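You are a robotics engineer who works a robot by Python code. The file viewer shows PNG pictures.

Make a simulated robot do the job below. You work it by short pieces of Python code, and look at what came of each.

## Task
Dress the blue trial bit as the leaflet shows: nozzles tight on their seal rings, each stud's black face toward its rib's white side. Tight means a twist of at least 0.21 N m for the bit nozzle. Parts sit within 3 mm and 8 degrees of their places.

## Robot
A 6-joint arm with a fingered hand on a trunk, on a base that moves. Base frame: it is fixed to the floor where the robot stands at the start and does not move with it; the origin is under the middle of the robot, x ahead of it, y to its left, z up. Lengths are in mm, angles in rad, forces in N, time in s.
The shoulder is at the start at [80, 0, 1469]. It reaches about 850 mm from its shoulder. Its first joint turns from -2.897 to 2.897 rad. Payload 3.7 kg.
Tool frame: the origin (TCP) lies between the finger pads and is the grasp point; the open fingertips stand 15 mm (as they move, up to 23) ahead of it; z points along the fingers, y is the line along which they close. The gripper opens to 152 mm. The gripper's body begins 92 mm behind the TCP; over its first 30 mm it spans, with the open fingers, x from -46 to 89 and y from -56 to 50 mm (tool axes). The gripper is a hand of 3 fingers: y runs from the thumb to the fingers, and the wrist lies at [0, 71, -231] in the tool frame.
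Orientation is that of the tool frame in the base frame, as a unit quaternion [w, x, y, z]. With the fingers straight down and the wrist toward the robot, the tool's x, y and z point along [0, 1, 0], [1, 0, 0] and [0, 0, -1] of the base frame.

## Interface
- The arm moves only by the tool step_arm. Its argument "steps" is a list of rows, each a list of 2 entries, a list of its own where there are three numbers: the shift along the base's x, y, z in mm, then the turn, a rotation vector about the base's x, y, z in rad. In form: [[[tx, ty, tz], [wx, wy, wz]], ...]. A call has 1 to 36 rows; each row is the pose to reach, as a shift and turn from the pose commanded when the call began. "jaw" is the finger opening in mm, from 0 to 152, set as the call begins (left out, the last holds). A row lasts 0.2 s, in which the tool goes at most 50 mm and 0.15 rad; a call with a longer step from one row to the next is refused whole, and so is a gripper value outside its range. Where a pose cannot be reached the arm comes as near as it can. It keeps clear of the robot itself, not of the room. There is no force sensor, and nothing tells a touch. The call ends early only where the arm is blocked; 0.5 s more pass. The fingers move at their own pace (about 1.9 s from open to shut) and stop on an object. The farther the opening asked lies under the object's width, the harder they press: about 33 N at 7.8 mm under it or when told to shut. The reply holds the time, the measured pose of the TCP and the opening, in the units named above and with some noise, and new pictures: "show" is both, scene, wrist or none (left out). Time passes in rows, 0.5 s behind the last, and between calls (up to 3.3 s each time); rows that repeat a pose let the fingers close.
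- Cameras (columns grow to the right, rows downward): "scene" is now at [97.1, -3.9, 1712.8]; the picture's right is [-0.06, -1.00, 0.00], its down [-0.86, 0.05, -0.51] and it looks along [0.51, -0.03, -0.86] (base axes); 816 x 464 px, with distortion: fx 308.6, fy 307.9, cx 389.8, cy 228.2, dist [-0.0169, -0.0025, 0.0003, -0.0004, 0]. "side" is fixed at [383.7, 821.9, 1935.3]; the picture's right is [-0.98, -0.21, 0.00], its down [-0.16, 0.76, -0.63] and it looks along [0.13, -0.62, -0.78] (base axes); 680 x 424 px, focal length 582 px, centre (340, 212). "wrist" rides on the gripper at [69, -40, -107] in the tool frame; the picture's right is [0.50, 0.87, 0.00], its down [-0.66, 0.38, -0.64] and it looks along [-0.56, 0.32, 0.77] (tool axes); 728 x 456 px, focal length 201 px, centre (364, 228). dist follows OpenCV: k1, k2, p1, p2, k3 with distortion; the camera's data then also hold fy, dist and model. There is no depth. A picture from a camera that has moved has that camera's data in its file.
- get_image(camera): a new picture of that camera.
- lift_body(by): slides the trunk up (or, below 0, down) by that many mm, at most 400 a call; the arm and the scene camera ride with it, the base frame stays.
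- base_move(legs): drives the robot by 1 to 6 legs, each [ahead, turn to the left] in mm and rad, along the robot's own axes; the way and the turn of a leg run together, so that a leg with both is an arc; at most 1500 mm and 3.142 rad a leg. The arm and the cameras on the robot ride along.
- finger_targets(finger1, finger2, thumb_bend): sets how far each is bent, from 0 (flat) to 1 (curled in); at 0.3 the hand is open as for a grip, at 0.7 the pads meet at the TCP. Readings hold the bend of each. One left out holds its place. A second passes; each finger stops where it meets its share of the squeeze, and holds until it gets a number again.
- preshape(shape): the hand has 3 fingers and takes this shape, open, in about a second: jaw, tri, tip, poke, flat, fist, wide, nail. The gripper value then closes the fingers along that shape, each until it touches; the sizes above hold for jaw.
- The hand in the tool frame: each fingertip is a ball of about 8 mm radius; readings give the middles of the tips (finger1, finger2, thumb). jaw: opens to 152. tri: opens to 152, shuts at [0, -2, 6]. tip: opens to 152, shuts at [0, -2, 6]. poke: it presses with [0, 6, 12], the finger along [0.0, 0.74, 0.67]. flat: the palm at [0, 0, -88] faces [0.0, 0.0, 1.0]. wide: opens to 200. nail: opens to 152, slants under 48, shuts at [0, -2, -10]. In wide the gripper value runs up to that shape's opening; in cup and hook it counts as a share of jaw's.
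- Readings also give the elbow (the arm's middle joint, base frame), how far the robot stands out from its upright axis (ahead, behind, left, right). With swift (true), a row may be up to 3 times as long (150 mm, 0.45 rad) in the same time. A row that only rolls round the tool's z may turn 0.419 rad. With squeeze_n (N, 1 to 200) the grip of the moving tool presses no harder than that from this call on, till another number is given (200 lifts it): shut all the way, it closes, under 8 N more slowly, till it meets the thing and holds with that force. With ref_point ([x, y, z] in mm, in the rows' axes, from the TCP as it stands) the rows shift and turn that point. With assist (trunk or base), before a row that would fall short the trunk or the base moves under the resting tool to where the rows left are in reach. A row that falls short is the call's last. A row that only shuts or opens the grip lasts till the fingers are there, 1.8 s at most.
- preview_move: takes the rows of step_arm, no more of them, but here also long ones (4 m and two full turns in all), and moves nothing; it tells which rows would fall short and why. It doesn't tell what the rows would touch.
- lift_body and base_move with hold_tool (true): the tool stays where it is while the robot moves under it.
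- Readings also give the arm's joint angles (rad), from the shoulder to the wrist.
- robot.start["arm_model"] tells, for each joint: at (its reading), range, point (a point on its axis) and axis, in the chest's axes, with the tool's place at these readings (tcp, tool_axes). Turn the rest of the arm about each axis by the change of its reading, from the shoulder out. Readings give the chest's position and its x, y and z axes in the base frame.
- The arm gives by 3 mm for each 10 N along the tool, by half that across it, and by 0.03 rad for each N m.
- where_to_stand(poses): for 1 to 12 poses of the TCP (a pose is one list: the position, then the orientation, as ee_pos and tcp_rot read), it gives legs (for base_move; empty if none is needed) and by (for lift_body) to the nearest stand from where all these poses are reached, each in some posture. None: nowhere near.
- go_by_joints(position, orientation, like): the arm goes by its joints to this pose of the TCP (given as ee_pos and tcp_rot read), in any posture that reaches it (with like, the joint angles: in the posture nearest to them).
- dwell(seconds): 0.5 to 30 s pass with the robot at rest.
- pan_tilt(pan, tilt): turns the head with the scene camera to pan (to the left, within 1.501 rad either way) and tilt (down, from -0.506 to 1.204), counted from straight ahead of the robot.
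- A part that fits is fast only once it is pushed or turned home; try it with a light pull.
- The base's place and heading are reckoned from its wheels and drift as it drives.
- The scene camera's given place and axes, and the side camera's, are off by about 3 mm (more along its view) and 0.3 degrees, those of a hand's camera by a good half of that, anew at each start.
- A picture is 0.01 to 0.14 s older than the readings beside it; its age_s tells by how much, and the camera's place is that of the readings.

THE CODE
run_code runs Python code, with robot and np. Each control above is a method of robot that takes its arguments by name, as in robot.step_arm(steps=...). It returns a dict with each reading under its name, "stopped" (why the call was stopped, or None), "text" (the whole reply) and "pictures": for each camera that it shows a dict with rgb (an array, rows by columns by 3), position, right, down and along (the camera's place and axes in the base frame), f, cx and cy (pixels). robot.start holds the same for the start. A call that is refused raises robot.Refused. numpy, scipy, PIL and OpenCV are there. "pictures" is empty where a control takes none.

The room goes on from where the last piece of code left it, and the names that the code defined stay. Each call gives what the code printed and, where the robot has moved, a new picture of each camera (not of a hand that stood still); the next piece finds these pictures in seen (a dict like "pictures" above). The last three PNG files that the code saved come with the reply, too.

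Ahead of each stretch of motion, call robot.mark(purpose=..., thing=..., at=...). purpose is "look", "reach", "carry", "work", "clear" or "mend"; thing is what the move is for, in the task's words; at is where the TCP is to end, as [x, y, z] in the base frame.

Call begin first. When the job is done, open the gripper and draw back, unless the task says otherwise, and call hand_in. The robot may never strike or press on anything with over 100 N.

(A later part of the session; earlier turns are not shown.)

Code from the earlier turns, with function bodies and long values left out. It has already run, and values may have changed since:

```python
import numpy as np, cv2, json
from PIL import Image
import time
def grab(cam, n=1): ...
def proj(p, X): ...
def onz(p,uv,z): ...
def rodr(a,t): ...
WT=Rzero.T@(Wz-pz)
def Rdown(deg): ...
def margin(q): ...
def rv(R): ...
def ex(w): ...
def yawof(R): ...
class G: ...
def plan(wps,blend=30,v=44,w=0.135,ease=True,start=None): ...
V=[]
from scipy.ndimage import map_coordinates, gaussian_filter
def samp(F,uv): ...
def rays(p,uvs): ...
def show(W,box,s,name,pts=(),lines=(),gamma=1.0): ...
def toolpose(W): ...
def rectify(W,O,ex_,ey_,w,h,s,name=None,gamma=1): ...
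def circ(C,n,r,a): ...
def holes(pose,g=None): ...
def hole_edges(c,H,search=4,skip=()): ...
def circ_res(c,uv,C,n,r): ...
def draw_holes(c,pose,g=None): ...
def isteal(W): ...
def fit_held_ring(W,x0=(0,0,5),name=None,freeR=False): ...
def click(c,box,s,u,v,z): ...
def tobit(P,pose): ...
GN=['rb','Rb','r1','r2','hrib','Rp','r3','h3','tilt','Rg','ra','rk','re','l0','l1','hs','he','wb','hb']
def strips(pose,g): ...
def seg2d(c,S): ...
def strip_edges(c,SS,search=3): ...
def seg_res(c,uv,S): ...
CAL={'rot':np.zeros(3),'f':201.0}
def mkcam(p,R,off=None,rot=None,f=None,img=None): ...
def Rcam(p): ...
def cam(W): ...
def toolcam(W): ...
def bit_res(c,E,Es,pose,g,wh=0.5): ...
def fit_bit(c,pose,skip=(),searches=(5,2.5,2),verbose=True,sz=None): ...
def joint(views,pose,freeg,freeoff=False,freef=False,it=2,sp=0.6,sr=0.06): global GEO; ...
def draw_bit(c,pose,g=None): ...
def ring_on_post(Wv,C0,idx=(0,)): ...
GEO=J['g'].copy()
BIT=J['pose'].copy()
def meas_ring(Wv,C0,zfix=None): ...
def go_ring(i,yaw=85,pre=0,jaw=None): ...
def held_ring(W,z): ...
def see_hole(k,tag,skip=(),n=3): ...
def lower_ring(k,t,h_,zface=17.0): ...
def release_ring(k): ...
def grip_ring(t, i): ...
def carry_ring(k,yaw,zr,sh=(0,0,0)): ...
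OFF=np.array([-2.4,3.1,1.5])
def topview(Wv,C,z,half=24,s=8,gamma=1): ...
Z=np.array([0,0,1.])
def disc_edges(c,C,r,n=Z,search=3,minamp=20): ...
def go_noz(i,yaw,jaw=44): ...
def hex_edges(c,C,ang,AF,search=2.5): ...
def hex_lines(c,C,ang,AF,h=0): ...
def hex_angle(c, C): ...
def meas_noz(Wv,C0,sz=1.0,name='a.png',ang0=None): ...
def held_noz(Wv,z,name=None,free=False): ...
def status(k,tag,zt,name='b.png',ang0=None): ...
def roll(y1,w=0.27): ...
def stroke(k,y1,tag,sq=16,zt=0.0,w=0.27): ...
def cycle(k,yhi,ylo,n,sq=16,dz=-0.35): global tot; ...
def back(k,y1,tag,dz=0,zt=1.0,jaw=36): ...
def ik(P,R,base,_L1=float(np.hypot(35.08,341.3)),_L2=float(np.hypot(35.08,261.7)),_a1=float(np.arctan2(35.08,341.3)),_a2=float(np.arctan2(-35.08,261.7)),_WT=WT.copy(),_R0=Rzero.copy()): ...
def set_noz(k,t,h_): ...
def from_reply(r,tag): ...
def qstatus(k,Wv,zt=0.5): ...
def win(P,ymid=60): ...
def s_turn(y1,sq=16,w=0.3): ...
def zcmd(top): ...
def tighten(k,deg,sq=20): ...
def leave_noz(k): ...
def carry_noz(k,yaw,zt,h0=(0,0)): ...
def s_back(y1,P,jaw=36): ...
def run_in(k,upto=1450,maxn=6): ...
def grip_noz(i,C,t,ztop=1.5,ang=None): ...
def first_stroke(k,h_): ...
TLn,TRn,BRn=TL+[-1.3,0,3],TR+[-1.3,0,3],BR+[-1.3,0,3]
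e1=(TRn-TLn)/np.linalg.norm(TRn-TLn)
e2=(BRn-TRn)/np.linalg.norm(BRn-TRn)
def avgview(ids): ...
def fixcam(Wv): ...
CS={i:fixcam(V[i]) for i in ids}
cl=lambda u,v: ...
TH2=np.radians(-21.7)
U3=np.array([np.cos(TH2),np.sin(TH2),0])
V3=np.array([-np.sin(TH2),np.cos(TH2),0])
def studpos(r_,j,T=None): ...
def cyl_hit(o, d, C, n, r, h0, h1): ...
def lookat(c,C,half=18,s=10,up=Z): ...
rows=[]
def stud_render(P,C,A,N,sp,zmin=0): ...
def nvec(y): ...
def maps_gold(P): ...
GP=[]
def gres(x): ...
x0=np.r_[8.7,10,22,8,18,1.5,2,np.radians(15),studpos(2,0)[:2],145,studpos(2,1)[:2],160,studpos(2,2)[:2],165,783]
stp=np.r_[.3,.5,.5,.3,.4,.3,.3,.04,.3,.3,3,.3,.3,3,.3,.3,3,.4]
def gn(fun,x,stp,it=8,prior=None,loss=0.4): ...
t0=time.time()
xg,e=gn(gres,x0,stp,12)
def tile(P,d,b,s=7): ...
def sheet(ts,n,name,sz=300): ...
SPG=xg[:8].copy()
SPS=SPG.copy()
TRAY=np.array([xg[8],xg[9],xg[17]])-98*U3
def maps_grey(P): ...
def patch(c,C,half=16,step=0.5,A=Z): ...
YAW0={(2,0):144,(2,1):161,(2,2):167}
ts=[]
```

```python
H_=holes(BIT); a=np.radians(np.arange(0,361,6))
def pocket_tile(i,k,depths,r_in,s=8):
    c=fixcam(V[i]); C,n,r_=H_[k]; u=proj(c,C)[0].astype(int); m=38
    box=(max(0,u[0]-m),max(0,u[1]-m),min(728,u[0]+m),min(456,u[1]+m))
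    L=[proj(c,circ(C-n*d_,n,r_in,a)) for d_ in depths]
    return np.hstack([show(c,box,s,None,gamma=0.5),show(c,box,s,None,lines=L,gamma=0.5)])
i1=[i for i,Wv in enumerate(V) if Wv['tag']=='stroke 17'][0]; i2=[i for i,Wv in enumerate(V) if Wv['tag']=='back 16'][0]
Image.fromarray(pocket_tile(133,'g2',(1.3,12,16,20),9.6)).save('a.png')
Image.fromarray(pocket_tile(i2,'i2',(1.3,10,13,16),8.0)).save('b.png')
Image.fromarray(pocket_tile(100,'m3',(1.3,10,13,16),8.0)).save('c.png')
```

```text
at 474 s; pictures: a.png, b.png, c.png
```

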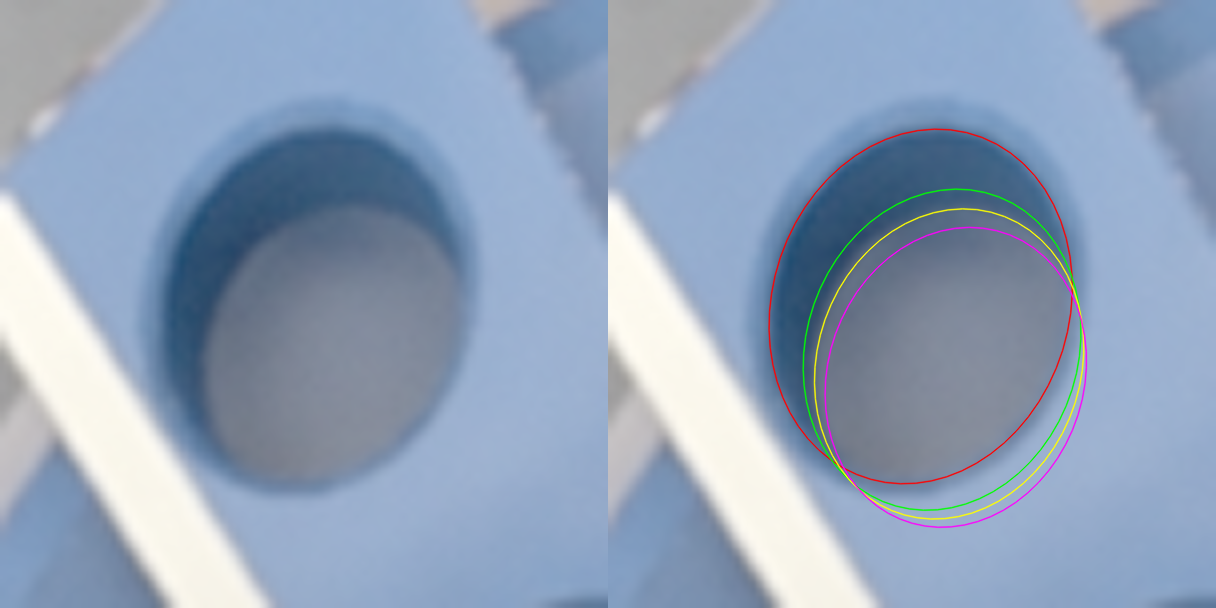

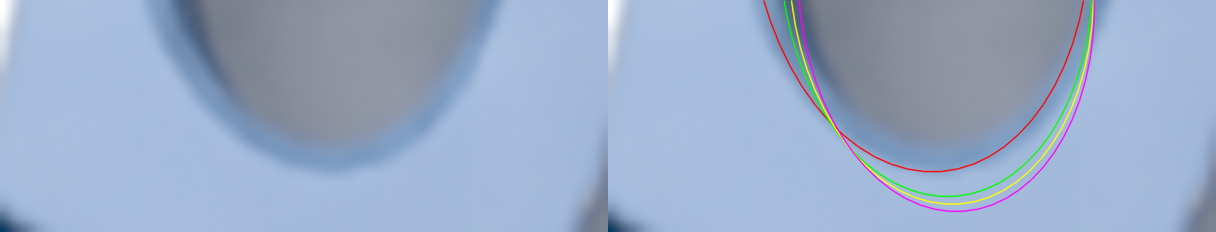

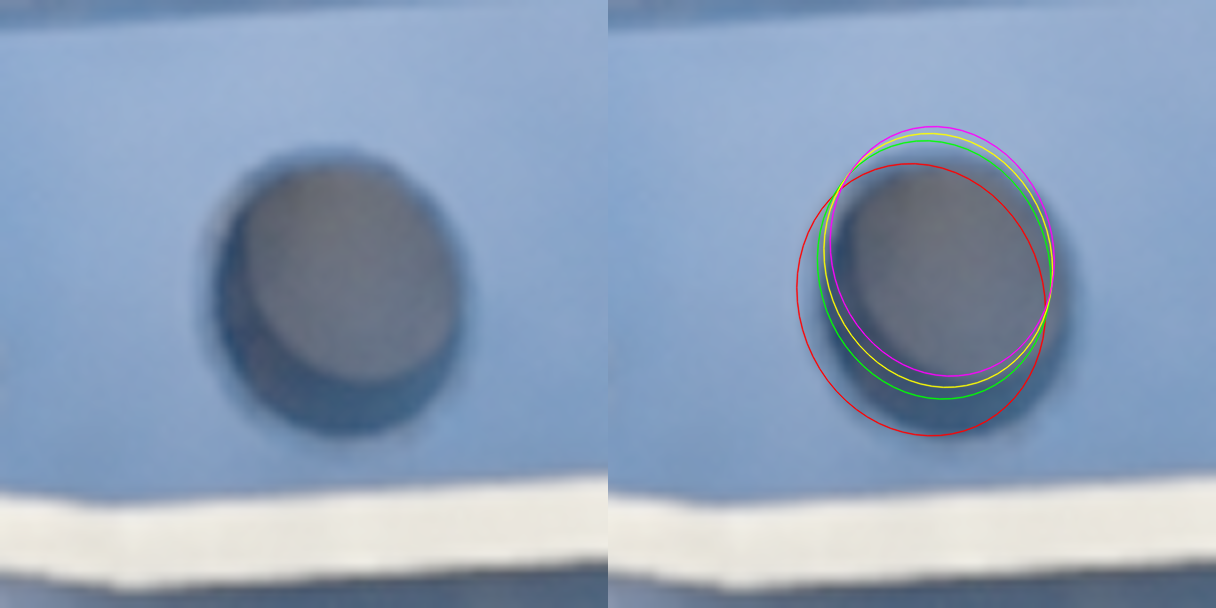

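```python
from scipy.sparse import lil_matrix
HP={}
for k in range(4):
    HP['i%d'%k]=np.array([33.0 if k%2==0 else 30.5,0,13.7,7.9]); HP['m%d'%k]=np.array([60.5 if k%2==0 else 58,0,13.7,7.9]); HP['g%d'%k]=np.array([90.0,0,6.2,9.6])
TILT=np.radians(25)
_holes0=holes
def holes(pose,g=None,hp=None,tilt=None):
    hp=hp or HP; tilt=TILT if tilt is None else tilt; c=np.array(pose[:3]); out={}
    for k in range(4):
        a=pose[3]+k*np.pi/2; e=np.array([np.cos(a),np.sin(a),0]); l=np.array([-e[1],e[0],0]); b=(e+l)/np.sqrt(2)
        out['b%d'%k]=(c+72*b,Z,12.7)
        for s_ in 'img':
            x=hp[s_+str(k)]; out[s_+str(k)]=(c+x[0]*e+x[1]*l+x[2]*Z, Z if s_!='g' else np.cos(tilt)*Z+np.sin(tilt)*e, x[3])
    return out
def hole_edges(c,H,search=2,skip=()):
    F=gaussian_filter(c['f32'][...,2],0.4); f=c['f32']; M=((f[...,2]>f[...,1]*1.03+1)&(f[...,2]>f[...,0]*1.08+2)).astype(np.float32); out={}
    a=np.radians(np.arange(0,360,10))
    for k,(C,n,r) in H.items():
        if k in skip or k[0]=='b': continue
        v=c['position']-C; v/=np.linalg.norm(v)
        if v@n<0.55 or (C-c['position'])@np.array(c['along'])<30: continue
        X=circ(C,n,r,a); u0=proj(c,X); ta=proj(c,circ(C,n,r,a+0.01))-u0; nn=np.stack([ta[:,1],-ta[:,0]],1); nn/=np.linalg.norm(nn,axis=1,keepdims=True)
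        if np.mean(((u0-u0.mean(0))*nn).sum(1))<0: nn=-nn
        vis=(n-(X-C)/r)@v/np.sqrt(2)>0.12     # the chamfer there faces the camera
        pts=[]; ss=np.arange(-search,search+0.01,0.1)
        for u,d,ok in zip(u0,nn,vis):
            if not ok or not(6<u[0]<722 and 6<u[1]<450): continue
            q=u+ss[:,None]*d; g=samp(F,q+0.7*d)-samp(F,q-0.7*d); i=np.argmax(g)
            if g[i]<10 or i<2 or i>len(ss)-3: continue
            m=(g>0.7*g[i])&(abs(ss-ss[i])<1.0); e=u+d*np.sum(ss[m]*g[m])/np.sum(g[m])
            if samp(M,e+np.array([-2,-1,0,1,2,2.8])[:,None]*d).min()<0.9: continue
            pts.append(e)
        if len(pts)>=6: out[k]=np.array(pts)
    return out
GEO[18]=-0.3
def bit_res(c,E,Es,pose,g,wh=0.6,hp=None,tilt=None):
    H=holes(pose,hp=hp,tilt=tilt); SS=strips(pose,g)
    return np.concatenate([wh*(circ_res(c,E[k],*H[k])-g[18]) for k in E]+[(seg_res(c,Es[k],SS[k])-g[17])*(2 if k[0] in 'eE' else 1) for k in Es]+[[]])
def first(tag,n=0): return [i for i,Wv in enumerate(V) if Wv['tag']==tag][n]
ids=[6,7,9,14,15,20,21,26,27,first('nozzle over b0'),first('back 2'),first('stroke 3'),first('back 17'),first('released'),74,76,77,100,101,first('nozzle over b2'),111,133,134,first('nozzle over b1'),first('b1 stroke'),174]
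HK=list(HP); GI=[10,11,12,13,14,15,16,17,18]
def joint2(views,pose,iters=(3,1.8,1.5),freef=True):
    global GEO,HP,TILT,OFF
    n=len(views); PR=[toolpose(Wv) for Wv in views]; o=4+48+1+len(GI)
    x=np.r_[pose,np.concatenate([HP[k] for k in HK]),TILT,GEO[GI],OFF,CAL['rot'],CAL['f'],np.zeros(6*n)]; x0=x.copy()
    def un(x):
        g=GEO.copy(); g[GI]=x[53:o]; return {k:x[4+4*i:8+4*i] for i,k in enumerate(HK)},x[52],g
    def cm(x,i): return mkcam(PR[i][0]+x[o+7+6*i:o+10+6*i],ex(x[o+10+6*i:o+13+6*i])@PR[i][1],x[o:o+3],x[o+3:o+6],x[o+6],views[i]['f32'])
    for it,se in enumerate(iters):
        hp,tl_,g=un(x); ED=[]
        for i in range(n):
            c=cm(x,i); po=x[:4]
            if it==0: po=fit_bit(c,x[:4],searches=(4,2.5),verbose=False)[0]
            ED.append((hole_edges(c,holes(po,hp=hp,tilt=tl_),se,views[i].get('skip',())),strip_edges(c,strips(po,g),2)))
        def parts(x):
            hp,tl_,g=un(x); return [bit_res(cm(x,i),*ED[i],x[:4],g,hp=hp,tilt=tl_) for i in range(n)]
        sig=np.r_[[50,50,50,1],np.tile([5,2,2,2],12),0.1,[5,5,5,5,5,0.01,5,2,2],[3,3,1.0],[0.0035]*3,3 if freef else 0.01,np.tile([0.7]*3+[0.0015]*3,n)]
        def res(x):
            r=np.concatenate(parts(x)); r=np.sign(r)*np.sqrt(2*0.04*(np.sqrt(1+(r/0.2)**2)-1)); return np.r_[r,0.7*(x-x0)/sig]
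        ln=[len(p_) for p_ in parts(x)]; S=lil_matrix((sum(ln)+len(x),len(x)),dtype=int); a0_=0
        for i,l_ in enumerate(ln):
            S[a0_:a0_+l_,:o+7]=1; S[a0_:a0_+l_,o+7+6*i:o+13+6*i]=1; a0_+=l_
        for j in range(len(x)): S[a0_+j,j]=1
        from scipy.optimize._numdiff import approx_derivative, group_columns
        gr=group_columns(S)
        for _ in range(3):
            Jm=approx_derivative(res,x,method='2-point',abs_step=1e-5,sparsity=(S,gr)).toarray(); r=res(x); x=x-np.linalg.solve(Jm.T@Jm,Jm.T@r)*0.9
        print('it',it,'rms',np.sqrt(np.mean(np.concatenate(parts(x))**2)))
    hp,tl_,g=un(x); d=x[o+7:].reshape(n,6)
    print('pose',x[:3],np.degrees(x[3]),'off',x[o:o+3],'rot',np.degrees(x[o+3:o+6]),'f',x[o+6],'tilt',np.degrees(tl_),'view sd',d[:,:3].std(0),np.degrees(d[:,3:].std(0)))
    for k in HK: print(k,hp[k],sum(len(E[k]) for E,_ in ED if k in E))
    print({GN[i]:round(float(g[i]),2) for i in GI})
    return dict(pose=x[:4],hp=hp,tilt=tl_,g=g,off=x[o:o+3],rot=x[o+3:o+6],f=x[o+6])
t0=time.time(); J=joint2([V[i] for i in ids],BIT); print(time.time()-t0)
```

```text
it 0 rms 0.2574716318404022
it 1 rms 0.20412278461980535
it 2 rms 0.1882589472532275
pose [662.92 -31.96 933.08] 23.43542965727661 off [-1.83  2.56  1.51] rot [-0.05 -0.08  0.09] f 200.9191723648775 tilt 25.804719487688512 view sd [0.57 0.64 0.38] [0.03 0.05 0.05]
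i0 [33.13  0.11 13.89  8.2 ] 518
m0 [60.34  0.1  13.9   8.21] 438
g0 [91.15  0.14  6.26  9.74] 18
i1 [31.15 -0.06 13.77  8.24] 689
m1 [58.23 -0.04 13.81  8.24] 565
g1 [90.79 -0.3   6.77  9.93] 271
i2 [33.04 -0.03 13.69  8.28] 578
m2 [60.2  -0.04 13.71  8.26] 483
g2 [90.61  0.08  6.42 10.07] 334
i3 [31.09  0.07 13.68  8.26] 586
m3 [58.21  0.03 13.67  8.29] 492
g3 [90.69 -0.08  6.88  9.82] 174
{'ra': 16.94, 'rk': 75.27, 're': 107.18, 'l0': 11.58, 'l1': 16.37, 'hs': 15.18, 'he': 0.2, 'wb': 0.51, 'hb': -0.21}
164.31397795677185
at 474 s; pictures: none, as the robot has not moved
```

```python
GEO=J['g'].copy(); BIT=J['pose'].copy(); OFF=J['off'].copy(); CAL['rot']=J['rot'].copy(); CAL['f']=201.0; TILT=np.radians(25.1)
for k in range(4):
    HP['i%d'%k]=np.array([33.1 if k%2==0 else 31.1,0,13.75,8.25]); HP['m%d'%k]=np.array([60.25 if k%2==0 else 58.22,0,13.75,8.25]); HP['g%d'%k]=np.array([90.68,0,6.55,9.88])
c=cam(V[174]); print('table edge u',[onz(c,uv,762)@U3 for uv in ((5,97),(200,43),(340,8))], 'now base u,v',np.array([403.3,393.8,0])@U3,np.array([403.3,393.8,0])@V3,'bit',BIT[:3]@U3,BIT[:3]@V3)
def Rtilt(k,pose=None):
    a=(BIT if pose is None else pose)[3]+k*np.pi/2; return rodr(np.array([-np.sin(a),np.cos(a),0]),TILT)
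def feas(P,R,base,m=0.07,dmax=596):
    if margin(ik(P,R,base))<m: return False
    return np.linalg.norm(P+R@WT-np.array([base[0]+80*np.cos(base[2]),base[1]+80*np.sin(base[2]),base[3]]))<dmax
YS=np.arange(-180,180,4)
def place_set(key,base,pose=None):
    pose=BIT if pose is None else pose; C,n,_=holes(pose)[key]; k=int(key[1]); Rt_=Rtilt(k,pose) if key[0]=='g' else np.eye(3)
    return [y for y in YS if all(feas(C+n*h,Rt_@Rdown(y),base) for h in (14,48))]
def pick_set(P,base): return [y for y in YS if all(feas(P+[0,0,h],Rdown(y),base) for h in (14,42))]
def spans(ys):
    out=[]; s=set(int(y) for y in ys)
    if len(s)==len(YS): return 'all'
    for y in sorted(s):
        if (y-4+180)%360-180 not in s:
            e=y
            while (e+4+180)%360-180 in s: e+=4
            out.append((y,e))
    return out
def mkbase(u,v,h=TH2,zc=1468): p=u*U3+v*V3; return (p[0],p[1],h,zc)
for (u,v) in [(240,30),(240,90)]:
    b=mkbase(u,v); print(u,v)
    for key in ['i0','m0','i1','m1','i2','m2','i3','m3','g0','g1','g2','g3']: print('  ',key,spans(place_set(key,b)))
    for rj in [(0,0),(0,3),(1,0),(1,3),(2,0),(2,1),(2,2),(2,3)]: print('  ',rj,spans(pick_set(studpos(*rj),b)))
```

```text
table edge u [np.float64(440.0438765926185), np.float64(435.87836844734886), np.float64(435.99560118123117)] now base u,v 229.11289308525087 515.0112738786466 bit 627.7553741349818 215.4152275509384
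240 30
   i0 [(-156, -88), (108, 176)]
   m0 [(-156, -80), (104, 180)]
   i1 [(-152, -88), (116, 180)]
   m1 [(-148, -84), (120, 184)]
   i2 [(-160, -96), (112, 176)]
   m2 [(-160, -100), (112, 176)]
   i3 [(-164, -96), (104, 172)]
   m3 [(-168, -100), (100, 168)]
   g0 [(-152, -108), (140, 180)]
   g1 [(-136, -72), (132, 200)]
   g2 [(-180, -88), (72, 164)]
   g3 [(-176, -108), (92, 156)]
   (0, 0) [(20, 140), (156, 276)]
   (0, 3) [(-24, 112), (128, 264)]
   (1, 0) [(12, 144), (160, 288)]
   (1, 3) [(-4, 116), (132, 252)]
   (2, 0) [(16, 144), (160, 284)]
   (2, 1) [(20, 136), (152, 268)]
   (2, 2) [(28, 128), (144, 244)]
   (2, 3) [(40, 120), (136, 216)]
240 90
   i0 [(-164, -100), (104, 168)]
   m0 [(-164, -92), (100, 172)]
   i1 [(-160, -100), (112, 172)]
   m1 [(-156, -96), (116, 176)]
   i2 [(-168, -108), (104, 164)]
   m2 [(-172, -112), (104, 164)]
   i3 [(-172, -108), (100, 164)]
   m3 [(-176, -108), (92, 160)]
   g0 [(-160, -88), (112, 172)]
   g1 [(-140, -76), (128, 196)]
   g2 [(60, 144), (160, 248)]
   g3 [(-180, -120), (92, 148)]
   (0, 0) [(8, 128), (144, 264)]
   (0, 3) [(-16, 104), (120, 240)]
   (1, 0) [(-4, 132), (148, 280)]
   (1, 3) [(24, 108), (124, 212)]
   (2, 0) [(24, 132), (152, 260)]
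   (2, 1) [(32, 128), (144, 236)]
   (2, 2) [(44, 120), (136, 212)]
   (2, 3) [(60, 112), (132, 184)]
at 474 s; pictures: none, as the robot has not moved
```

```python
import itertools
def finger_pts(P,R,r):
    out=[]; rad=[]
    for a in (30,150,270):
        e=np.array([np.cos(np.radians(a)),np.sin(np.radians(a)),0]); ZT_=np.array([0,0,1.])
        p0=r*e+6*ZT_; p1=(r+18)*e-8.5*ZT_; p2=(r+32)*e-40*ZT_
        for t_ in np.linspace(0,1,7): out.append(p0+(p1-p0)*t_); rad.append(9.3+1.0*t_)
        for t_ in np.linspace(0,1,6)[1:]: out.append(p1+(p2-p1)*t_); rad.append(10.5)
    return P+np.array(out)@R.T,np.array(rad)
def clearance(P,R,r,obst):
    X,rad=finger_pts(P,R,r); m=99
    for C,A,Rs,h in obst:
        w=X-C; s_=np.clip(w@A,0,h); m=min(m,(np.linalg.norm(w-s_[:,None]*A,axis=1)-rad-Rs).min())
    return m
def tray_obst(left,T=None): return [(studpos(r_,j,T),Z,10.0 if r_==2 else 8.5,20 if r_==2 else 17.5) for r_,j in left]
def bit_obst(done,pose=None):
    H=holes(BIT if pose is None else pose); return [(H[k][0]+1.25*H[k][1],H[k][1],10.0 if k[0]=='g' else 8.5,20 if k[0]=='g' else 17.5) for k in done]
YY=np.arange(-260,220,2)
def az_of(P,base): return np.degrees(np.arctan2(P[1]-base[1]-80*np.sin(base[2]),P[0]-base[0]-80*np.cos(base[2])))
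def tables(base):
    PK={}; PL={}
    for r_ in range(3):
        for j in range(4):
            P=studpos(r_,j); az=az_of(P,base)
            PK[(r_,j)]={y for y in YY if abs(y-az)<178 and all(feas(P+[0,0,h],Rdown(y),base,0.05,599) for h in (15,33))}
    for key in HP:
        C,n,_=holes(BIT)[key]; Rt_=Rtilt(int(key[1])) if key[0]=='g' else np.eye(3)
        ok={y for y in range(-180,180,2) if all(feas(C+n*h,Rt_@Rdown(y),base,0.07,597) for h in (14,42))}
        PL[key]=set()
        for y in ok:
            q=ik(C+n*14,Rt_@Rdown(y),base); yy=y
            if q[6]<0 and y<-60: yy=y+360
            if q[6]>0 and y>60: yy=y-360
            PL[key].add(yy)
    return PK,PL
from functools import lru_cache
@lru_cache(None)
def clr_pick(rj,other,y): return clearance(studpos(*rj)+[0,0,15],Rdown(y),21 if rj[0]==2 else 19.5,tray_obst([other]))
@lru_cache(None)
def clr_place(key,other,y):
    C,n,_=holes(BIT)[key]; Rt_=Rtilt(int(key[1])) if key[0]=='g' else np.eye(3)
    return clearance(C+n*16,Rt_@Rdown(y),19.5 if key[0]=='g' else 18,bit_obst([other]))
def options(rj,key,left,done,PK,PL,base,cmin=1.5):
    k=int(key[1]); dl=(np.degrees(BIT[3])+90*k+90-YAW0[rj]); out=[]
    nb=[o for o in left if o!=rj and abs(o[0]-rj[0])+abs(o[1]-rj[1])==1]; H=holes(BIT); nb2=[o for o in done if np.linalg.norm(H[o][0]-H[key][0])<56]
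    for yf in PL[key]:
        c2=min([clr_place(key,o,yf%120) for o in nb2]+[9])
        if c2<cmin: continue
        for m in(-360,0,360):
            yp=int(round((yf-dl+m)/2)*2)
            if yp not in PK[rj]: continue
            c1=min([clr_pick(rj,o,yp%120) for o in nb]+[9])
            if c1>=cmin: out.append((yp,yf,c1,c2))
    return out
def search(base,row,typ,y0,PK,PL,verbose=False):
    left0=[(r_,j) for r_ in range(row,3) for j in range(4)]; done0=[s_+str(k) for s_ in 'img'[:row] for k in range(4)]
    states={(frozenset(),frozenset(),y0):(0,[])}; memo={}
    for step in range(4):
        new={}
        for (us,ds,y),(cst,path) in states.items():
            for j in set(range(4))-us:
                for k in set(range(4))-ds:
                    mk=(us,ds,j,k)
                    if mk not in memo:
                        o=options((row,j),typ+str(k),[x for x in left0 if not(x[0]==row and x[1] in us)],done0+[typ+str(x) for x in ds],PK,PL,base)
                        s_={x[1] for x in o}; memo[mk]=[x for x in o if all(x[1]+d_ in s_ for d_ in(-4,4))][::1]
                    az=az_of(studpos(row,j),base)
                    for yp,yf,c1,c2 in memo[mk]:
                        cc_=cst+max(abs(yp-y),70)+max(abs(yf-yp),70)+40*((yp-az)*y<0)+40*((yp-az)*yf<0)+6*max(0,4-c1)+6*max(0,4-c2)
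                        key=(us|{j},ds|{k},yf)
                        if key not in new or new[key][0]>cc_: new[key]=(cc_,path+[((row,j),typ+str(k),yp,yf,round(c1,1),round(c2,1))])
        states=new
    return min(states.values(),key=lambda a:a[0]) if states else (9999,[])
t0=time.time()
for (u,v) in [(235,0),(235,40),(235,80),(215,40),(255,20),(255,60)]:
    b=mkbase(u,v); PK,PL=tables(b); y=100; tot_=0; res_=[]
    for row,typ in enumerate('img'):
        cst,path=search(b,row,typ,y,PK,PL); tot_+=cst; res_.append(path); y=path[-1][3] if path else y
    print(u,v,round(tot_),round(time.time()-t0))
    for p_ in res_: print('    ',[(a,b_,int(c_),int(d_),float(e_),float(f_)) for a,b_,c_,d_,e_,f_ in p_])
```

```text
235 0 11773 10
     [((0, 3), 'i3', -16, -114, 4.1, 9.0), ((0, 1), 'i0', -146, 152, 4.9, 7.7), ((0, 2), 'i2', 12, 118, 4.6, 9.0), ((0, 0), 'i1', 84, 128, 9.0, 6.2)]
     []
     [((2, 1), 'g3', 38, -100, 5.1, 5.8), ((2, 2), 'g1', -132, -96, 9.0, 4.5), ((2, 0), 'g0', -118, -148, 9.0, 9.0), ((2, 3), 'g2', -216, -108, 9.0, 9.0)]
235 40 11592 15
     [((0, 0), 'i3', 12, -124, 4.6, 9.0), ((0, 3), 'i0', -136, -144, 4.1, 4.5), ((0, 1), 'i2', -4, 114, 9.0, 9.0), ((0, 2), 'i1', 112, 128, 9.0, 6.2)]
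     []
     [((2, 1), 'g1', 100, 142, 4.2, 3.6), ((2, 2), 'g3', 36, -108, 6.8, 9.0), ((2, 0), 'g0', -120, -150, 9.0, 9.0), ((2, 3), 'g2', -220, -112, 9.0, 8.2)]
235 80 11749 21
     [((0, 1), 'i3', -16, -168, 4.1, 9.0), ((0, 2), 'i2', -230, -124, 5.8, 9.0), ((0, 3), 'i0', -116, -124, 9.0, 9.0), ((0, 0), 'i1', -172, -128, 6.7, 9.0)]
     []
     [((2, 0), 'g0', -106, -136, 9.0, 6.6), ((2, 1), 'g3', -132, 90, 9.0, 7.1), ((2, 2), 'g1', 108, 144, 9.0, 4.5), ((2, 3), 'g2', 62, -190, 9.0, 4.3)]
215 40 11825 27
     [((0, 0), 'i3', 12, -124, 4.6, 9.0), ((0, 3), 'i0', -136, -144, 4.1, 4.5), ((0, 1), 'i2', -8, 110, 9.0, 9.0), ((0, 2), 'i1', 112, 128, 9.0, 6.2)]
     []
     [((2, 0), 'g0', -100, -130, 9.0, 4.3), ((2, 3), 'g2', -200, -92, 6.4, 9.0), ((2, 1), 'g3', -136, 86, 9.0, 5.4), ((2, 2), 'g1', 122, 158, 9.0, 9.0)]
255 20 11781 35
     [((0, 3), 'i3', -16, -114, 4.1, 9.0), ((0, 1), 'i0', -146, 152, 4.9, 7.7), ((0, 2), 'i2', 12, 118, 4.6, 9.0), ((0, 0), 'i1', 84, 128, 9.0, 6.2)]
     []
     [((2, 0), 'g3', 12, -108, 9.0, 9.0), ((2, 1), 'g0', -84, -132, 6.8, 5.1), ((2, 3), 'g2', -202, -94, 5.1, 9.0), ((2, 2), 'g1', -132, -96, 9.0, 4.5)]
255 60 11600 42
     [((0, 0), 'i3', 12, -124, 4.6, 9.0), ((0, 3), 'i0', -136, -144, 4.1, 4.5), ((0, 1), 'i2', -4, 114, 9.0, 9.0), ((0, 2), 'i1', 112, 128, 9.0, 6.2)]
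     []
     [((2, 1), 'g1', 100, 142, 4.2, 3.6), ((2, 2), 'g3', 28, -116, 9.0, 9.0), ((2, 0), 'g0', -122, -152, 9.0, 9.0), ((2, 3), 'g2', -222, -114, 9.0, 7.6)]
at 474 s; pictures: none, as the robot has not moved
```

```python
def stud_cloud(C,A,N,gold):
    Rs,h1,h2,rd,hd=(9.6,10.5,22.5,8.7,20) if gold else (8.1,10,20,7.3,17.5); L=np.cross(A,N); pts=[]
    for a in np.radians(np.arange(0,360,20)):
        e=np.cos(a)*N+np.sin(a)*L; top=h1 if np.cos(a)>0.2 else h2
        for h in np.linspace(top-10,top,4): pts.append(C+Rs*e+h*A)
        pts.append(C+hd*A+2*N+rd*(np.cos(a)*L+np.sin(a)*(A-0.2*N)))
    return np.array(pts)
def clearance(P,R,r,clouds):
    X,rad=finger_pts(P,R,r); Y=np.vstack(clouds); return (np.linalg.norm(X[:,None]-Y[None],axis=2)-rad[:,None]).min()
def tray_obst(left,T=None): return [stud_cloud(studpos(r_,j,T),Z,nvec(YAW0[(r_,j)]),r_==2) for r_,j in left]
def bit_obst(done,pose=None):
    pose=BIT if pose is None else pose; H=holes(pose); return [stud_cloud(H[k][0]+1.25*H[k][1],H[k][1],nvec(np.degrees(pose[3])+90*int(k[1])+90),k[0]=='g') for k in done]
clr_pick.cache_clear(); clr_place.cache_clear()
t0=time.time()
for (u,v) in [(235,0),(235,30),(235,60),(235,90),(210,30),(210,60),(255,30),(255,60)]:
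    b=mkbase(u,v); PK,PL=tables(b); y=100; tot_=0; res_=[]
    for row,typ in enumerate('img'):
        cst,path=search(b,row,typ,y,PK,PL); tot_+=cst; res_.append(path); y=path[-1][3] if path else y
    print(u,v,round(tot_),round(time.time()-t0))
    for p_ in res_: print('    ',[(a,b_,int(c_),int(d_),float(e_),float(f_)) for a,b_,c_,d_,e_,f_ in p_])
```

```text
235 0 11499 16
     [((0, 2), 'i2', 54, 160, 3.9, 9.0), ((0, 0), 'i1', 92, 136, 3.9, 9.0), ((0, 1), 'i3', 62, -90, 7.9, 9.0), ((0, 3), 'i0', -102, -110, 3.2, 4.8)]
     []
     [((2, 0), 'g0', -98, -128, 9.0, 4.2), ((2, 3), 'g2', -184, -76, 9.0, 7.0), ((2, 1), 'g3', 20, -118, 9.0, 9.0), ((2, 2), 'g1', -132, -96, 9.0, 4.8)]
235 30 11517 23
     [((0, 2), 'i2', 54, 160, 3.9, 9.0), ((0, 1), 'i1', 88, 116, 9.0, 9.0), ((0, 0), 'i3', 22, -114, 4.3, 6.9), ((0, 3), 'i0', -102, -110, 3.2, 4.8)]
     []
     [((2, 0), 'g0', -98, -128, 9.0, 4.2), ((2, 1), 'g1', -138, -96, 8.2, 4.8), ((2, 2), 'g3', -122, 94, 9.0, 9.0), ((2, 3), 'g2', 44, 152, 9.0, 9.0)]
235 60 11523 31
     [((0, 2), 'i2', 54, 160, 3.9, 9.0), ((0, 1), 'i1', 86, 114, 9.0, 9.0), ((0, 0), 'i3', 22, -114, 4.3, 6.9), ((0, 3), 'i0', -102, -110, 3.2, 4.8)]
     []
     [((2, 0), 'g0', -122, -152, 9.0, 9.0), ((2, 3), 'g2', -210, -102, 4.5, 9.0), ((2, 1), 'g3', -130, 92, 9.0, 8.4), ((2, 2), 'g1', 118, 154, 9.0, 9.0)]
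235 90 11746 36
     [((0, 1), 'i3', -16, -168, 4.2, 9.0), ((0, 2), 'i2', -230, -124, 6.1, 9.0), ((0, 3), 'i0', -124, -132, 9.0, 9.0), ((0, 0), 'i1', -172, -128, 6.9, 9.0)]
     []
     [((2, 0), 'g0', -106, -136, 9.0, 7.0), ((2, 1), 'g3', -132, 90, 9.0, 7.6), ((2, 2), 'g1', 106, 142, 9.0, 3.8), ((2, 3), 'g2', 64, -188, 9.0, 4.2)]
210 30 11523 44
     [((0, 2), 'i2', 54, 160, 3.9, 9.0), ((0, 1), 'i1', 84, 112, 9.0, 9.0), ((0, 0), 'i3', 22, -114, 4.3, 6.9), ((0, 3), 'i0', -102, -110, 3.2, 4.8)]
     []
     [((2, 0), 'g0', -122, -152, 9.0, 9.0), ((2, 3), 'g2', -210, -102, 4.5, 9.0), ((2, 1), 'g3', -138, 84, 8.2, 4.8), ((2, 2), 'g1', 108, 144, 9.0, 4.8)]
210 60 11546 49
     [((0, 2), 'i2', 54, 160, 3.9, 9.0), ((0, 3), 'i3', -2, -100, 9.0, 9.0), ((0, 0), 'i0', -108, -154, 9.0, 4.5), ((0, 1), 'i1', -172, -144, 9.0, 4.5)]
     []
     [((2, 0), 'g0', -124, -154, 9.0, 9.0), ((2, 3), 'g2', -210, -102, 4.5, 9.0), ((2, 1), 'g3', -138, 84, 8.2, 4.8), ((2, 2), 'g1', 120, 156, 9.0, 9.0)]
255 30 11383 58
     [((0, 2), 'i2', 54, 160, 3.9, 9.0), ((0, 1), 'i1', 92, 120, 9.0, 9.0), ((0, 0), 'i3', 22, -114, 4.3, 6.9), ((0, 3), 'i0', -102, -110, 3.2, 4.8)]
     []
     [((2, 1), 'g0', -80, -128, 6.5, 4.2), ((2, 2), 'g1', -132, -96, 9.0, 4.8), ((2, 0), 'g3', -36, -156, 9.0, 4.8), ((2, 3), 'g2', -222, -114, 9.0, 8.2)]
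255 60 11485 65
     [((0, 2), 'i2', 54, 160, 3.9, 9.0), ((0, 1), 'i1', 90, 118, 9.0, 9.0), ((0, 0), 'i3', 22, -114, 4.3, 6.9), ((0, 3), 'i0', -102, -110, 3.2, 4.8)]
     []
     [((2, 0), 'g3', -16, -136, 9.0, 9.0), ((2, 1), 'g0', -104, -152, 9.0, 9.0), ((2, 3), 'g2', -210, -102, 4.5, 9.0), ((2, 2), 'g1', -132, -96, 9.0, 4.8)]
at 474 s; pictures: none, as the robot has not moved
```

```python
b=mkbase(240,30); PK,PL=tables(b)
for k in range(4):
    print('m%d'%k,'reach',min(y for y in PL['m%d'%k] if y>0),max(PL['m%d'%k]),min(PL['m%d'%k]),max(y for y in PL['m%d'%k] if y<0),'clear (mod 120):',[(y,round(clr_place('m%d'%k,'i%d'%k,y),1)) for y in range(0,120,4) if clr_place('m%d'%k,'i%d'%k,y)>0.5])
for j in range(4):
    print((1,j),YAW0[(1,j)],sorted(PK[(1,j)])[::60],[y for y in range(0,120,4) if clr_pick((1,j),(2,j),y)<1.5])
    for k in range(4):
        o=options((1,j),'m%d'%k,[(1,j)]+[(2,x) for x in range(4)],['i%d'%x for x in range(4)],PK,PL,b); print('    m%d'%k,sorted((int(a[0]),int(a[1])) for a in o)[::2])
```

```text
m0 reach 102 180 -156 -78 clear (mod 120): [(68, np.float64(1.6)), (72, np.float64(3.1)), (76, np.float64(4.4)), (80, np.float64(5.7)), (84, np.float64(6.6)), (88, np.float64(5.3)), (92, np.float64(4.1)), (96, np.float64(2.7)), (100, np.float64(1.2))]
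m1 reach 118 186 -150 -82 clear (mod 120): [(36, np.float64(0.9)), (40, np.float64(2.3)), (44, np.float64(3.8)), (48, np.float64(5.0)), (52, np.float64(6.3)), (56, np.float64(5.9)), (60, np.float64(4.7)), (64, np.float64(3.4)), (68, np.float64(1.9))]
m2 reach 112 176 -162 -98 clear (mod 120): [(8, np.float64(1.6)), (12, np.float64(3.1)), (16, np.float64(4.4)), (20, np.float64(5.7)), (24, np.float64(6.6)), (28, np.float64(5.3)), (32, np.float64(4.1)), (36, np.float64(2.7)), (40, np.float64(1.2))]
m3 reach 98 168 -168 -96 clear (mod 120): [(0, np.float64(4.7)), (4, np.float64(3.4)), (8, np.float64(1.9)), (96, np.float64(0.9)), (100, np.float64(2.3)), (104, np.float64(3.8)), (108, np.float64(5.0)), (112, np.float64(6.3)), (116, np.float64(5.9))]
(1, 0) 182.37901183333943 [np.int64(-204), np.int64(-84), np.int64(84)] [16, 20, 24, 28, 32, 36, 40, 44, 48, 52]
    m0 []
    m1 []
    m2 []
    m3 []
(1, 1) 123.22878960673135 [np.int64(-212), np.int64(-92), np.int64(52)] [24, 28, 32, 36, 40, 44, 48, 52, 56]
    m0 [(-146, -156), (-142, -152), (-138, -148), (-134, -144)]
    m1 [(-162, -82), (80, 160), (84, 164), (88, 168), (92, 172), (96, 176), (100, 180), (104, 184)]
    m2 [(-26, 144), (-22, 148), (-18, 152), (-14, 156), (78, -112), (82, -108), (86, -104), (90, -100)]
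    m3 [(-162, 98), (-158, 102), (-154, 106), (-150, 110), (-146, 114), (-142, 118), (-138, 122), (-134, 126), (-26, -126), (-22, -122), (-18, -118), (-14, -114)]
(1, 2) 136.60552279902018 [np.int64(-222), np.int64(-102), np.int64(18)] [24, 28, 32, 36, 40, 44, 48, 52, 56]
    m0 [(-132, -156), (-128, -152), (-124, -148), (-120, -144)]
    m1 [(-148, -82), (94, 160), (98, 164), (102, 168), (106, 172), (110, 176), (114, 180), (118, 184)]
    m2 [(-28, 128), (-24, 132), (-20, 136), (-16, 140), (-12, 144), (-8, 148), (-4, 152), (0, 156), (92, -112), (96, -108), (100, -104), (104, -100)]
    m3 [(-148, 98), (-144, 102), (-140, 106), (-136, 110), (-132, 114), (-128, 118), (-124, 122), (-120, 126), (-28, -142), (-24, -138), (-20, -134), (-16, -130), (-12, -126), (-8, -122), (-4, -118), (0, -114)]
(1, 3) 155.07544445485485 [np.int64(-228), np.int64(-108), np.int64(100)] [28, 32, 36, 40, 44, 48, 52, 56, 60]
    m0 [(-114, -156), (-110, -152), (-106, -148), (-102, -144)]
    m1 [(-228, 180), (-224, 184), (-130, -82), (112, 160), (116, 164)]
    m2 [(-10, 128), (-6, 132), (-2, 136), (2, 140), (6, 144), (10, 148), (14, 152), (18, 156), (110, -112), (114, -108), (118, -104)]
    m3 [(-130, 98), (-126, 102), (-122, 106), (-118, 110), (-114, 114), (-110, 118), (-106, 122), (-102, 126), (-10, -142), (-6, -138), (-2, -134), (2, -130), (6, -126), (10, -122), (14, -118), (18, -114)]
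at 474 s; pictures: none, as the robot has not moved
```

```python
def leafpt(a,b): return TLn+e1*a+e2*b
e1=(TRn-TLn)/np.linalg.norm(TRn-TLn); e2=(BRn-TRn)/np.linalg.norm(BRn-TRn)
def best_views(P,n=4):
    out=[]
    for i,Wv in enumerate(V):
        c=cam(Wv); d=(P-c['position'])@c['along']
        if d<50: continue
        u=proj(c,np.array([P,P+e1*10,P+e2*10])); 
        if not(25<u[0,0]<700 and 25<u[0,1]<430): continue
        f=Wv['f32'][int(u[0,1])-12:int(u[0,1])+12,int(u[0,0])-12:int(u[0,0])+12]
        if ((f[...,1]>f[...,0]*1.25)).mean()>0.02 or (f.max(2)>190).mean()<0.35: continue
        s_=np.linalg.svd(u[1:]-u[0])[1]; out.append((s_.min(),i))
    out.sort(reverse=True); res_=[]; tags=set()
    for s_,i in out:
        if V[i]['tag'] not in tags: tags.add(V[i]['tag']); res_.append(i)
    return res_[:n]
rows=[]
for a,b_ in ((398,42),(97,177)):
    ii=best_views(leafpt(a,b_)); print(ii)
    t_=[rectify(cam(V[i]),leafpt(a-30,b_-22),e1,e2,55,45,6) for i in ii]
    while len(t_)<4: t_.append(np.zeros_like(t_[0]))
    rows.append(np.hstack(t_))
Image.fromarray(np.vstack(rows)).save('a.png')
```

```text
[]
Traceback (most recent call last):
  File "code77", line 22, in <module>
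    while len(t_)<4: t_.append(np.zeros_like(t_[0]))
                                             ~~^^^
IndexError: list index out of range
at 474 s; pictures: none, as the robot has not moved
```

```python
C2=grab('scene',8); S2=grab('side',8)
t_=[rectify(cam(V[i]),leafpt(340,10),e1,e2,90,70,4) for i in (6,7,9,first('nozzle over b2'))]
t2=[rectify(cam(V[i]),leafpt(45,145),e1,e2,90,70,4) for i in (6,7,26,100)]
t3=[rectify(cam(V[i]),leafpt(340,10),e1,e2,90,70,4) for i in (14,15,first('b2 back'),first('b1 back'))]
Image.fromarray(np.vstack([np.hstack(t_),np.hstack(t3),np.hstack(t2)])).save('a.png')
```

```text
at 474 s; pictures: a.png
```

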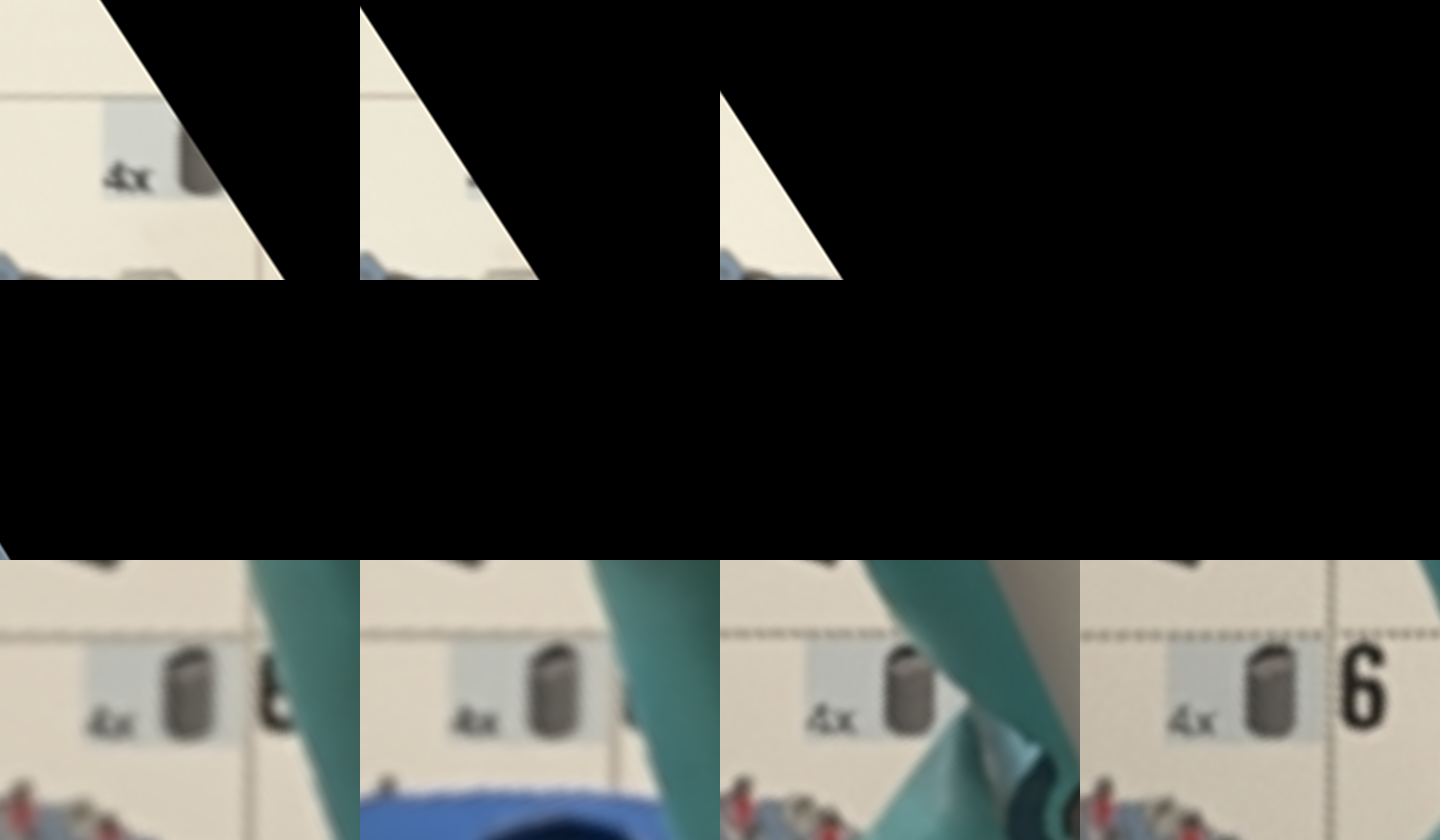

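```python
import inspect, types
names=[k for k,v in globals().items() if isinstance(v,types.FunctionType)]
print(names)
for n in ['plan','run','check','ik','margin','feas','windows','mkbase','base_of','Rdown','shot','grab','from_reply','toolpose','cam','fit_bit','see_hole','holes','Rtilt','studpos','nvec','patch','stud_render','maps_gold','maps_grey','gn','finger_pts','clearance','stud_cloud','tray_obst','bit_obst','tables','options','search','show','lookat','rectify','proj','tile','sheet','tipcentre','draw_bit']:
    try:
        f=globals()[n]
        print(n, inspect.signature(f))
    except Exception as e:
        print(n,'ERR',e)
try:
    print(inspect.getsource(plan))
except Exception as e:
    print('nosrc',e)
print(G.P, yawof(G.R))
print({k:v for k,v in G.last.items() if k not in('pictures','text')})
```

```text
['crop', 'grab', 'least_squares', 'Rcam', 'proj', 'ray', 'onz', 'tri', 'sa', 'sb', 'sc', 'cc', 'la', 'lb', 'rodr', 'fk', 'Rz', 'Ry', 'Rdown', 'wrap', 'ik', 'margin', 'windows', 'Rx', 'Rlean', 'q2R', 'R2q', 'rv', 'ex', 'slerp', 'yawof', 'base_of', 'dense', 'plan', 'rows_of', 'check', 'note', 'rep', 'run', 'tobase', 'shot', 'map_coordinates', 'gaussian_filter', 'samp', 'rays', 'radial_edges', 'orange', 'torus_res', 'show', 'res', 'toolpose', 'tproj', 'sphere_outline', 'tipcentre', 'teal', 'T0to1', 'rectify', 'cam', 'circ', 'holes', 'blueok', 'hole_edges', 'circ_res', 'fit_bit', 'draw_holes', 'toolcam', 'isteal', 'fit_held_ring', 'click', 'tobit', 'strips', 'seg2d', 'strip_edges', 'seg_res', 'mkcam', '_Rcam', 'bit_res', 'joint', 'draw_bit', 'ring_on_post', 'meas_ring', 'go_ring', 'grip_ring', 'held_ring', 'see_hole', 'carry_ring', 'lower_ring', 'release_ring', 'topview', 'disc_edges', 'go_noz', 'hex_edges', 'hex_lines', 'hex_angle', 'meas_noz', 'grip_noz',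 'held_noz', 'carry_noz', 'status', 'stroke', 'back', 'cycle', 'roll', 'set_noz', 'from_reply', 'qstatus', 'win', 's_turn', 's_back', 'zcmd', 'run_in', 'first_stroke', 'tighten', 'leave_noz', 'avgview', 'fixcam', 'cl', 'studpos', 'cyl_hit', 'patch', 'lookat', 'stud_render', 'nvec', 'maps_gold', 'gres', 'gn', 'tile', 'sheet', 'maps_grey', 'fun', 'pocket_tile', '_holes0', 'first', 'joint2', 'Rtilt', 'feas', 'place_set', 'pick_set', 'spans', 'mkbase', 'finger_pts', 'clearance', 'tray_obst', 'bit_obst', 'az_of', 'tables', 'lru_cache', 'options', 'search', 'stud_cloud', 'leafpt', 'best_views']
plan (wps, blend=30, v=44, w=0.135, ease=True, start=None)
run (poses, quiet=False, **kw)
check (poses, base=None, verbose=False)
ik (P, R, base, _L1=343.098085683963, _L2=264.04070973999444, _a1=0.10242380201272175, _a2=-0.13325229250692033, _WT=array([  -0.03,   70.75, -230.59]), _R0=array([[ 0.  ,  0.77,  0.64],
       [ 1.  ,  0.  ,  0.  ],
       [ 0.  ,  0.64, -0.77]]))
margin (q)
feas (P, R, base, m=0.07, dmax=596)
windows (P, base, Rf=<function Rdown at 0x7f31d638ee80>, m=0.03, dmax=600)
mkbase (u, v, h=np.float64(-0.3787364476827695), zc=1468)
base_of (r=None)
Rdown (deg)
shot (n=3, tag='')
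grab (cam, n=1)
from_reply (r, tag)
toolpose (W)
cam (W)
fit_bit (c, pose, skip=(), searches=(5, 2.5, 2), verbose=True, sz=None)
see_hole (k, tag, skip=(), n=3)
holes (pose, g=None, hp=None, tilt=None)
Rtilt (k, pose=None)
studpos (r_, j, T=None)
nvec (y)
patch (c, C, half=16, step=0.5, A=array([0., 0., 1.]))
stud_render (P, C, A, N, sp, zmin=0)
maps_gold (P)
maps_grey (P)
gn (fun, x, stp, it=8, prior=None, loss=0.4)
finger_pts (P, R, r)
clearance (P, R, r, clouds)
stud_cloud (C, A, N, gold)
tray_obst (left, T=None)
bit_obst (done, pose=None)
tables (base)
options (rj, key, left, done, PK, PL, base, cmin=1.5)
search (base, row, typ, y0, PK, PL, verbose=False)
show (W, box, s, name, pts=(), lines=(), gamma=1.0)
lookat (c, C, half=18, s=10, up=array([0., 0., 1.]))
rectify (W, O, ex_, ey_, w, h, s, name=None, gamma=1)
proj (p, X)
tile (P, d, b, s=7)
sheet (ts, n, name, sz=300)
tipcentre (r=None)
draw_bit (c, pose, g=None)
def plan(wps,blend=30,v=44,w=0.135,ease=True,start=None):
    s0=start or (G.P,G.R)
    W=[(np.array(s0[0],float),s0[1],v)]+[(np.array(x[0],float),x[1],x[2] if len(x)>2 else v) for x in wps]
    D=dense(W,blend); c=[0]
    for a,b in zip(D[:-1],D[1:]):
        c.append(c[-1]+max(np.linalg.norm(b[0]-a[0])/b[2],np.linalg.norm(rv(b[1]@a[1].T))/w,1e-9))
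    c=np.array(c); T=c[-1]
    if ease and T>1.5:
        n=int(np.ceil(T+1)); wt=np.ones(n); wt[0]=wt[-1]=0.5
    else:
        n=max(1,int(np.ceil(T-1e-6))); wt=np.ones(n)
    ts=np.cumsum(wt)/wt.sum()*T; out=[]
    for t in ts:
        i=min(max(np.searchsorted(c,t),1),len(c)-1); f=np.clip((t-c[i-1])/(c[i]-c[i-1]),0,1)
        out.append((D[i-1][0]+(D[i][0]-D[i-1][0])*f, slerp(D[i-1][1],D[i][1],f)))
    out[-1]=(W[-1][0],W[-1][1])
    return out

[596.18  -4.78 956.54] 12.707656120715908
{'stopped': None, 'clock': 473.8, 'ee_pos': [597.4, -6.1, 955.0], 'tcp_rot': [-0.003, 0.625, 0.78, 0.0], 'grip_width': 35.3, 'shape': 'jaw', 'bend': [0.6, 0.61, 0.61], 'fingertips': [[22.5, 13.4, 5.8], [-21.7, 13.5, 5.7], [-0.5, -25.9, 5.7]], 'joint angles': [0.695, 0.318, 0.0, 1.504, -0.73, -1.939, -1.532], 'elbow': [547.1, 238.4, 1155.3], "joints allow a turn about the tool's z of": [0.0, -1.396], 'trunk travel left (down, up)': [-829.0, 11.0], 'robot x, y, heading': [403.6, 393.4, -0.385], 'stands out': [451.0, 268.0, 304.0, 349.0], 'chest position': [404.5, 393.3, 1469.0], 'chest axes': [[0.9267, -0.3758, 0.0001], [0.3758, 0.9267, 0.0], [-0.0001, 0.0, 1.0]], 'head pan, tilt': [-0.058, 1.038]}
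at 474 s; pictures: none, as the robot has not moved
```

```python
for c_ in ['scene','side','wrist']:
    W_=grab(c_,3)
    show(W_,(0,0,W_['rgb'].shape[1],W_['rgb'].shape[0]),2,c_+'_now.png',gamma=0.85)
print(robot.start['arm_model'])
```

```text
{'at': [0.04259, 0.12863, 0.0, 1.16187, -0.0295, -1.98793, -0.04416], 'range': [[-2.86234, 2.86234], [-1.15192, 2.16421], [0.0, 0.0], [0.03491, 2.56563], [-2.86234, 2.86234], [-2.00713, 0.95993], [-3.00197, 3.00197]], 'point': [[80.0, 0.0, 98.3], [80.0, 0.0, 0.1], [93.1, -0.6, -101.5], [158.5, -3.3, -333.9], [229.2, -6.4, -390.8], [400.1, -13.6, -440.0], [355.1, -13.6, -493.6]], 'axis': [[0.0, 0.0, -1.0], [-0.0426, -0.9991, 0.0], [0.0, 0.0, 0.0], [-0.0426, -0.9991, 0.0], [0.9601, -0.0409, -0.2766], [-0.0344, -0.999, 0.0284], [-0.6426, 0.0003, -0.7662]], 'slides': [False, False, False, False, False, False, False], 'tcp': [329.4, -13.6, -670.6], 'tool_axes': [[0.0006, 1.0, -0.0001], [1.0, -0.0006, 0.0002], [0.0002, -0.0001, -1.0]]}
at 474 s; pictures: scene_now.png, side_now.png, wrist_now.png
```

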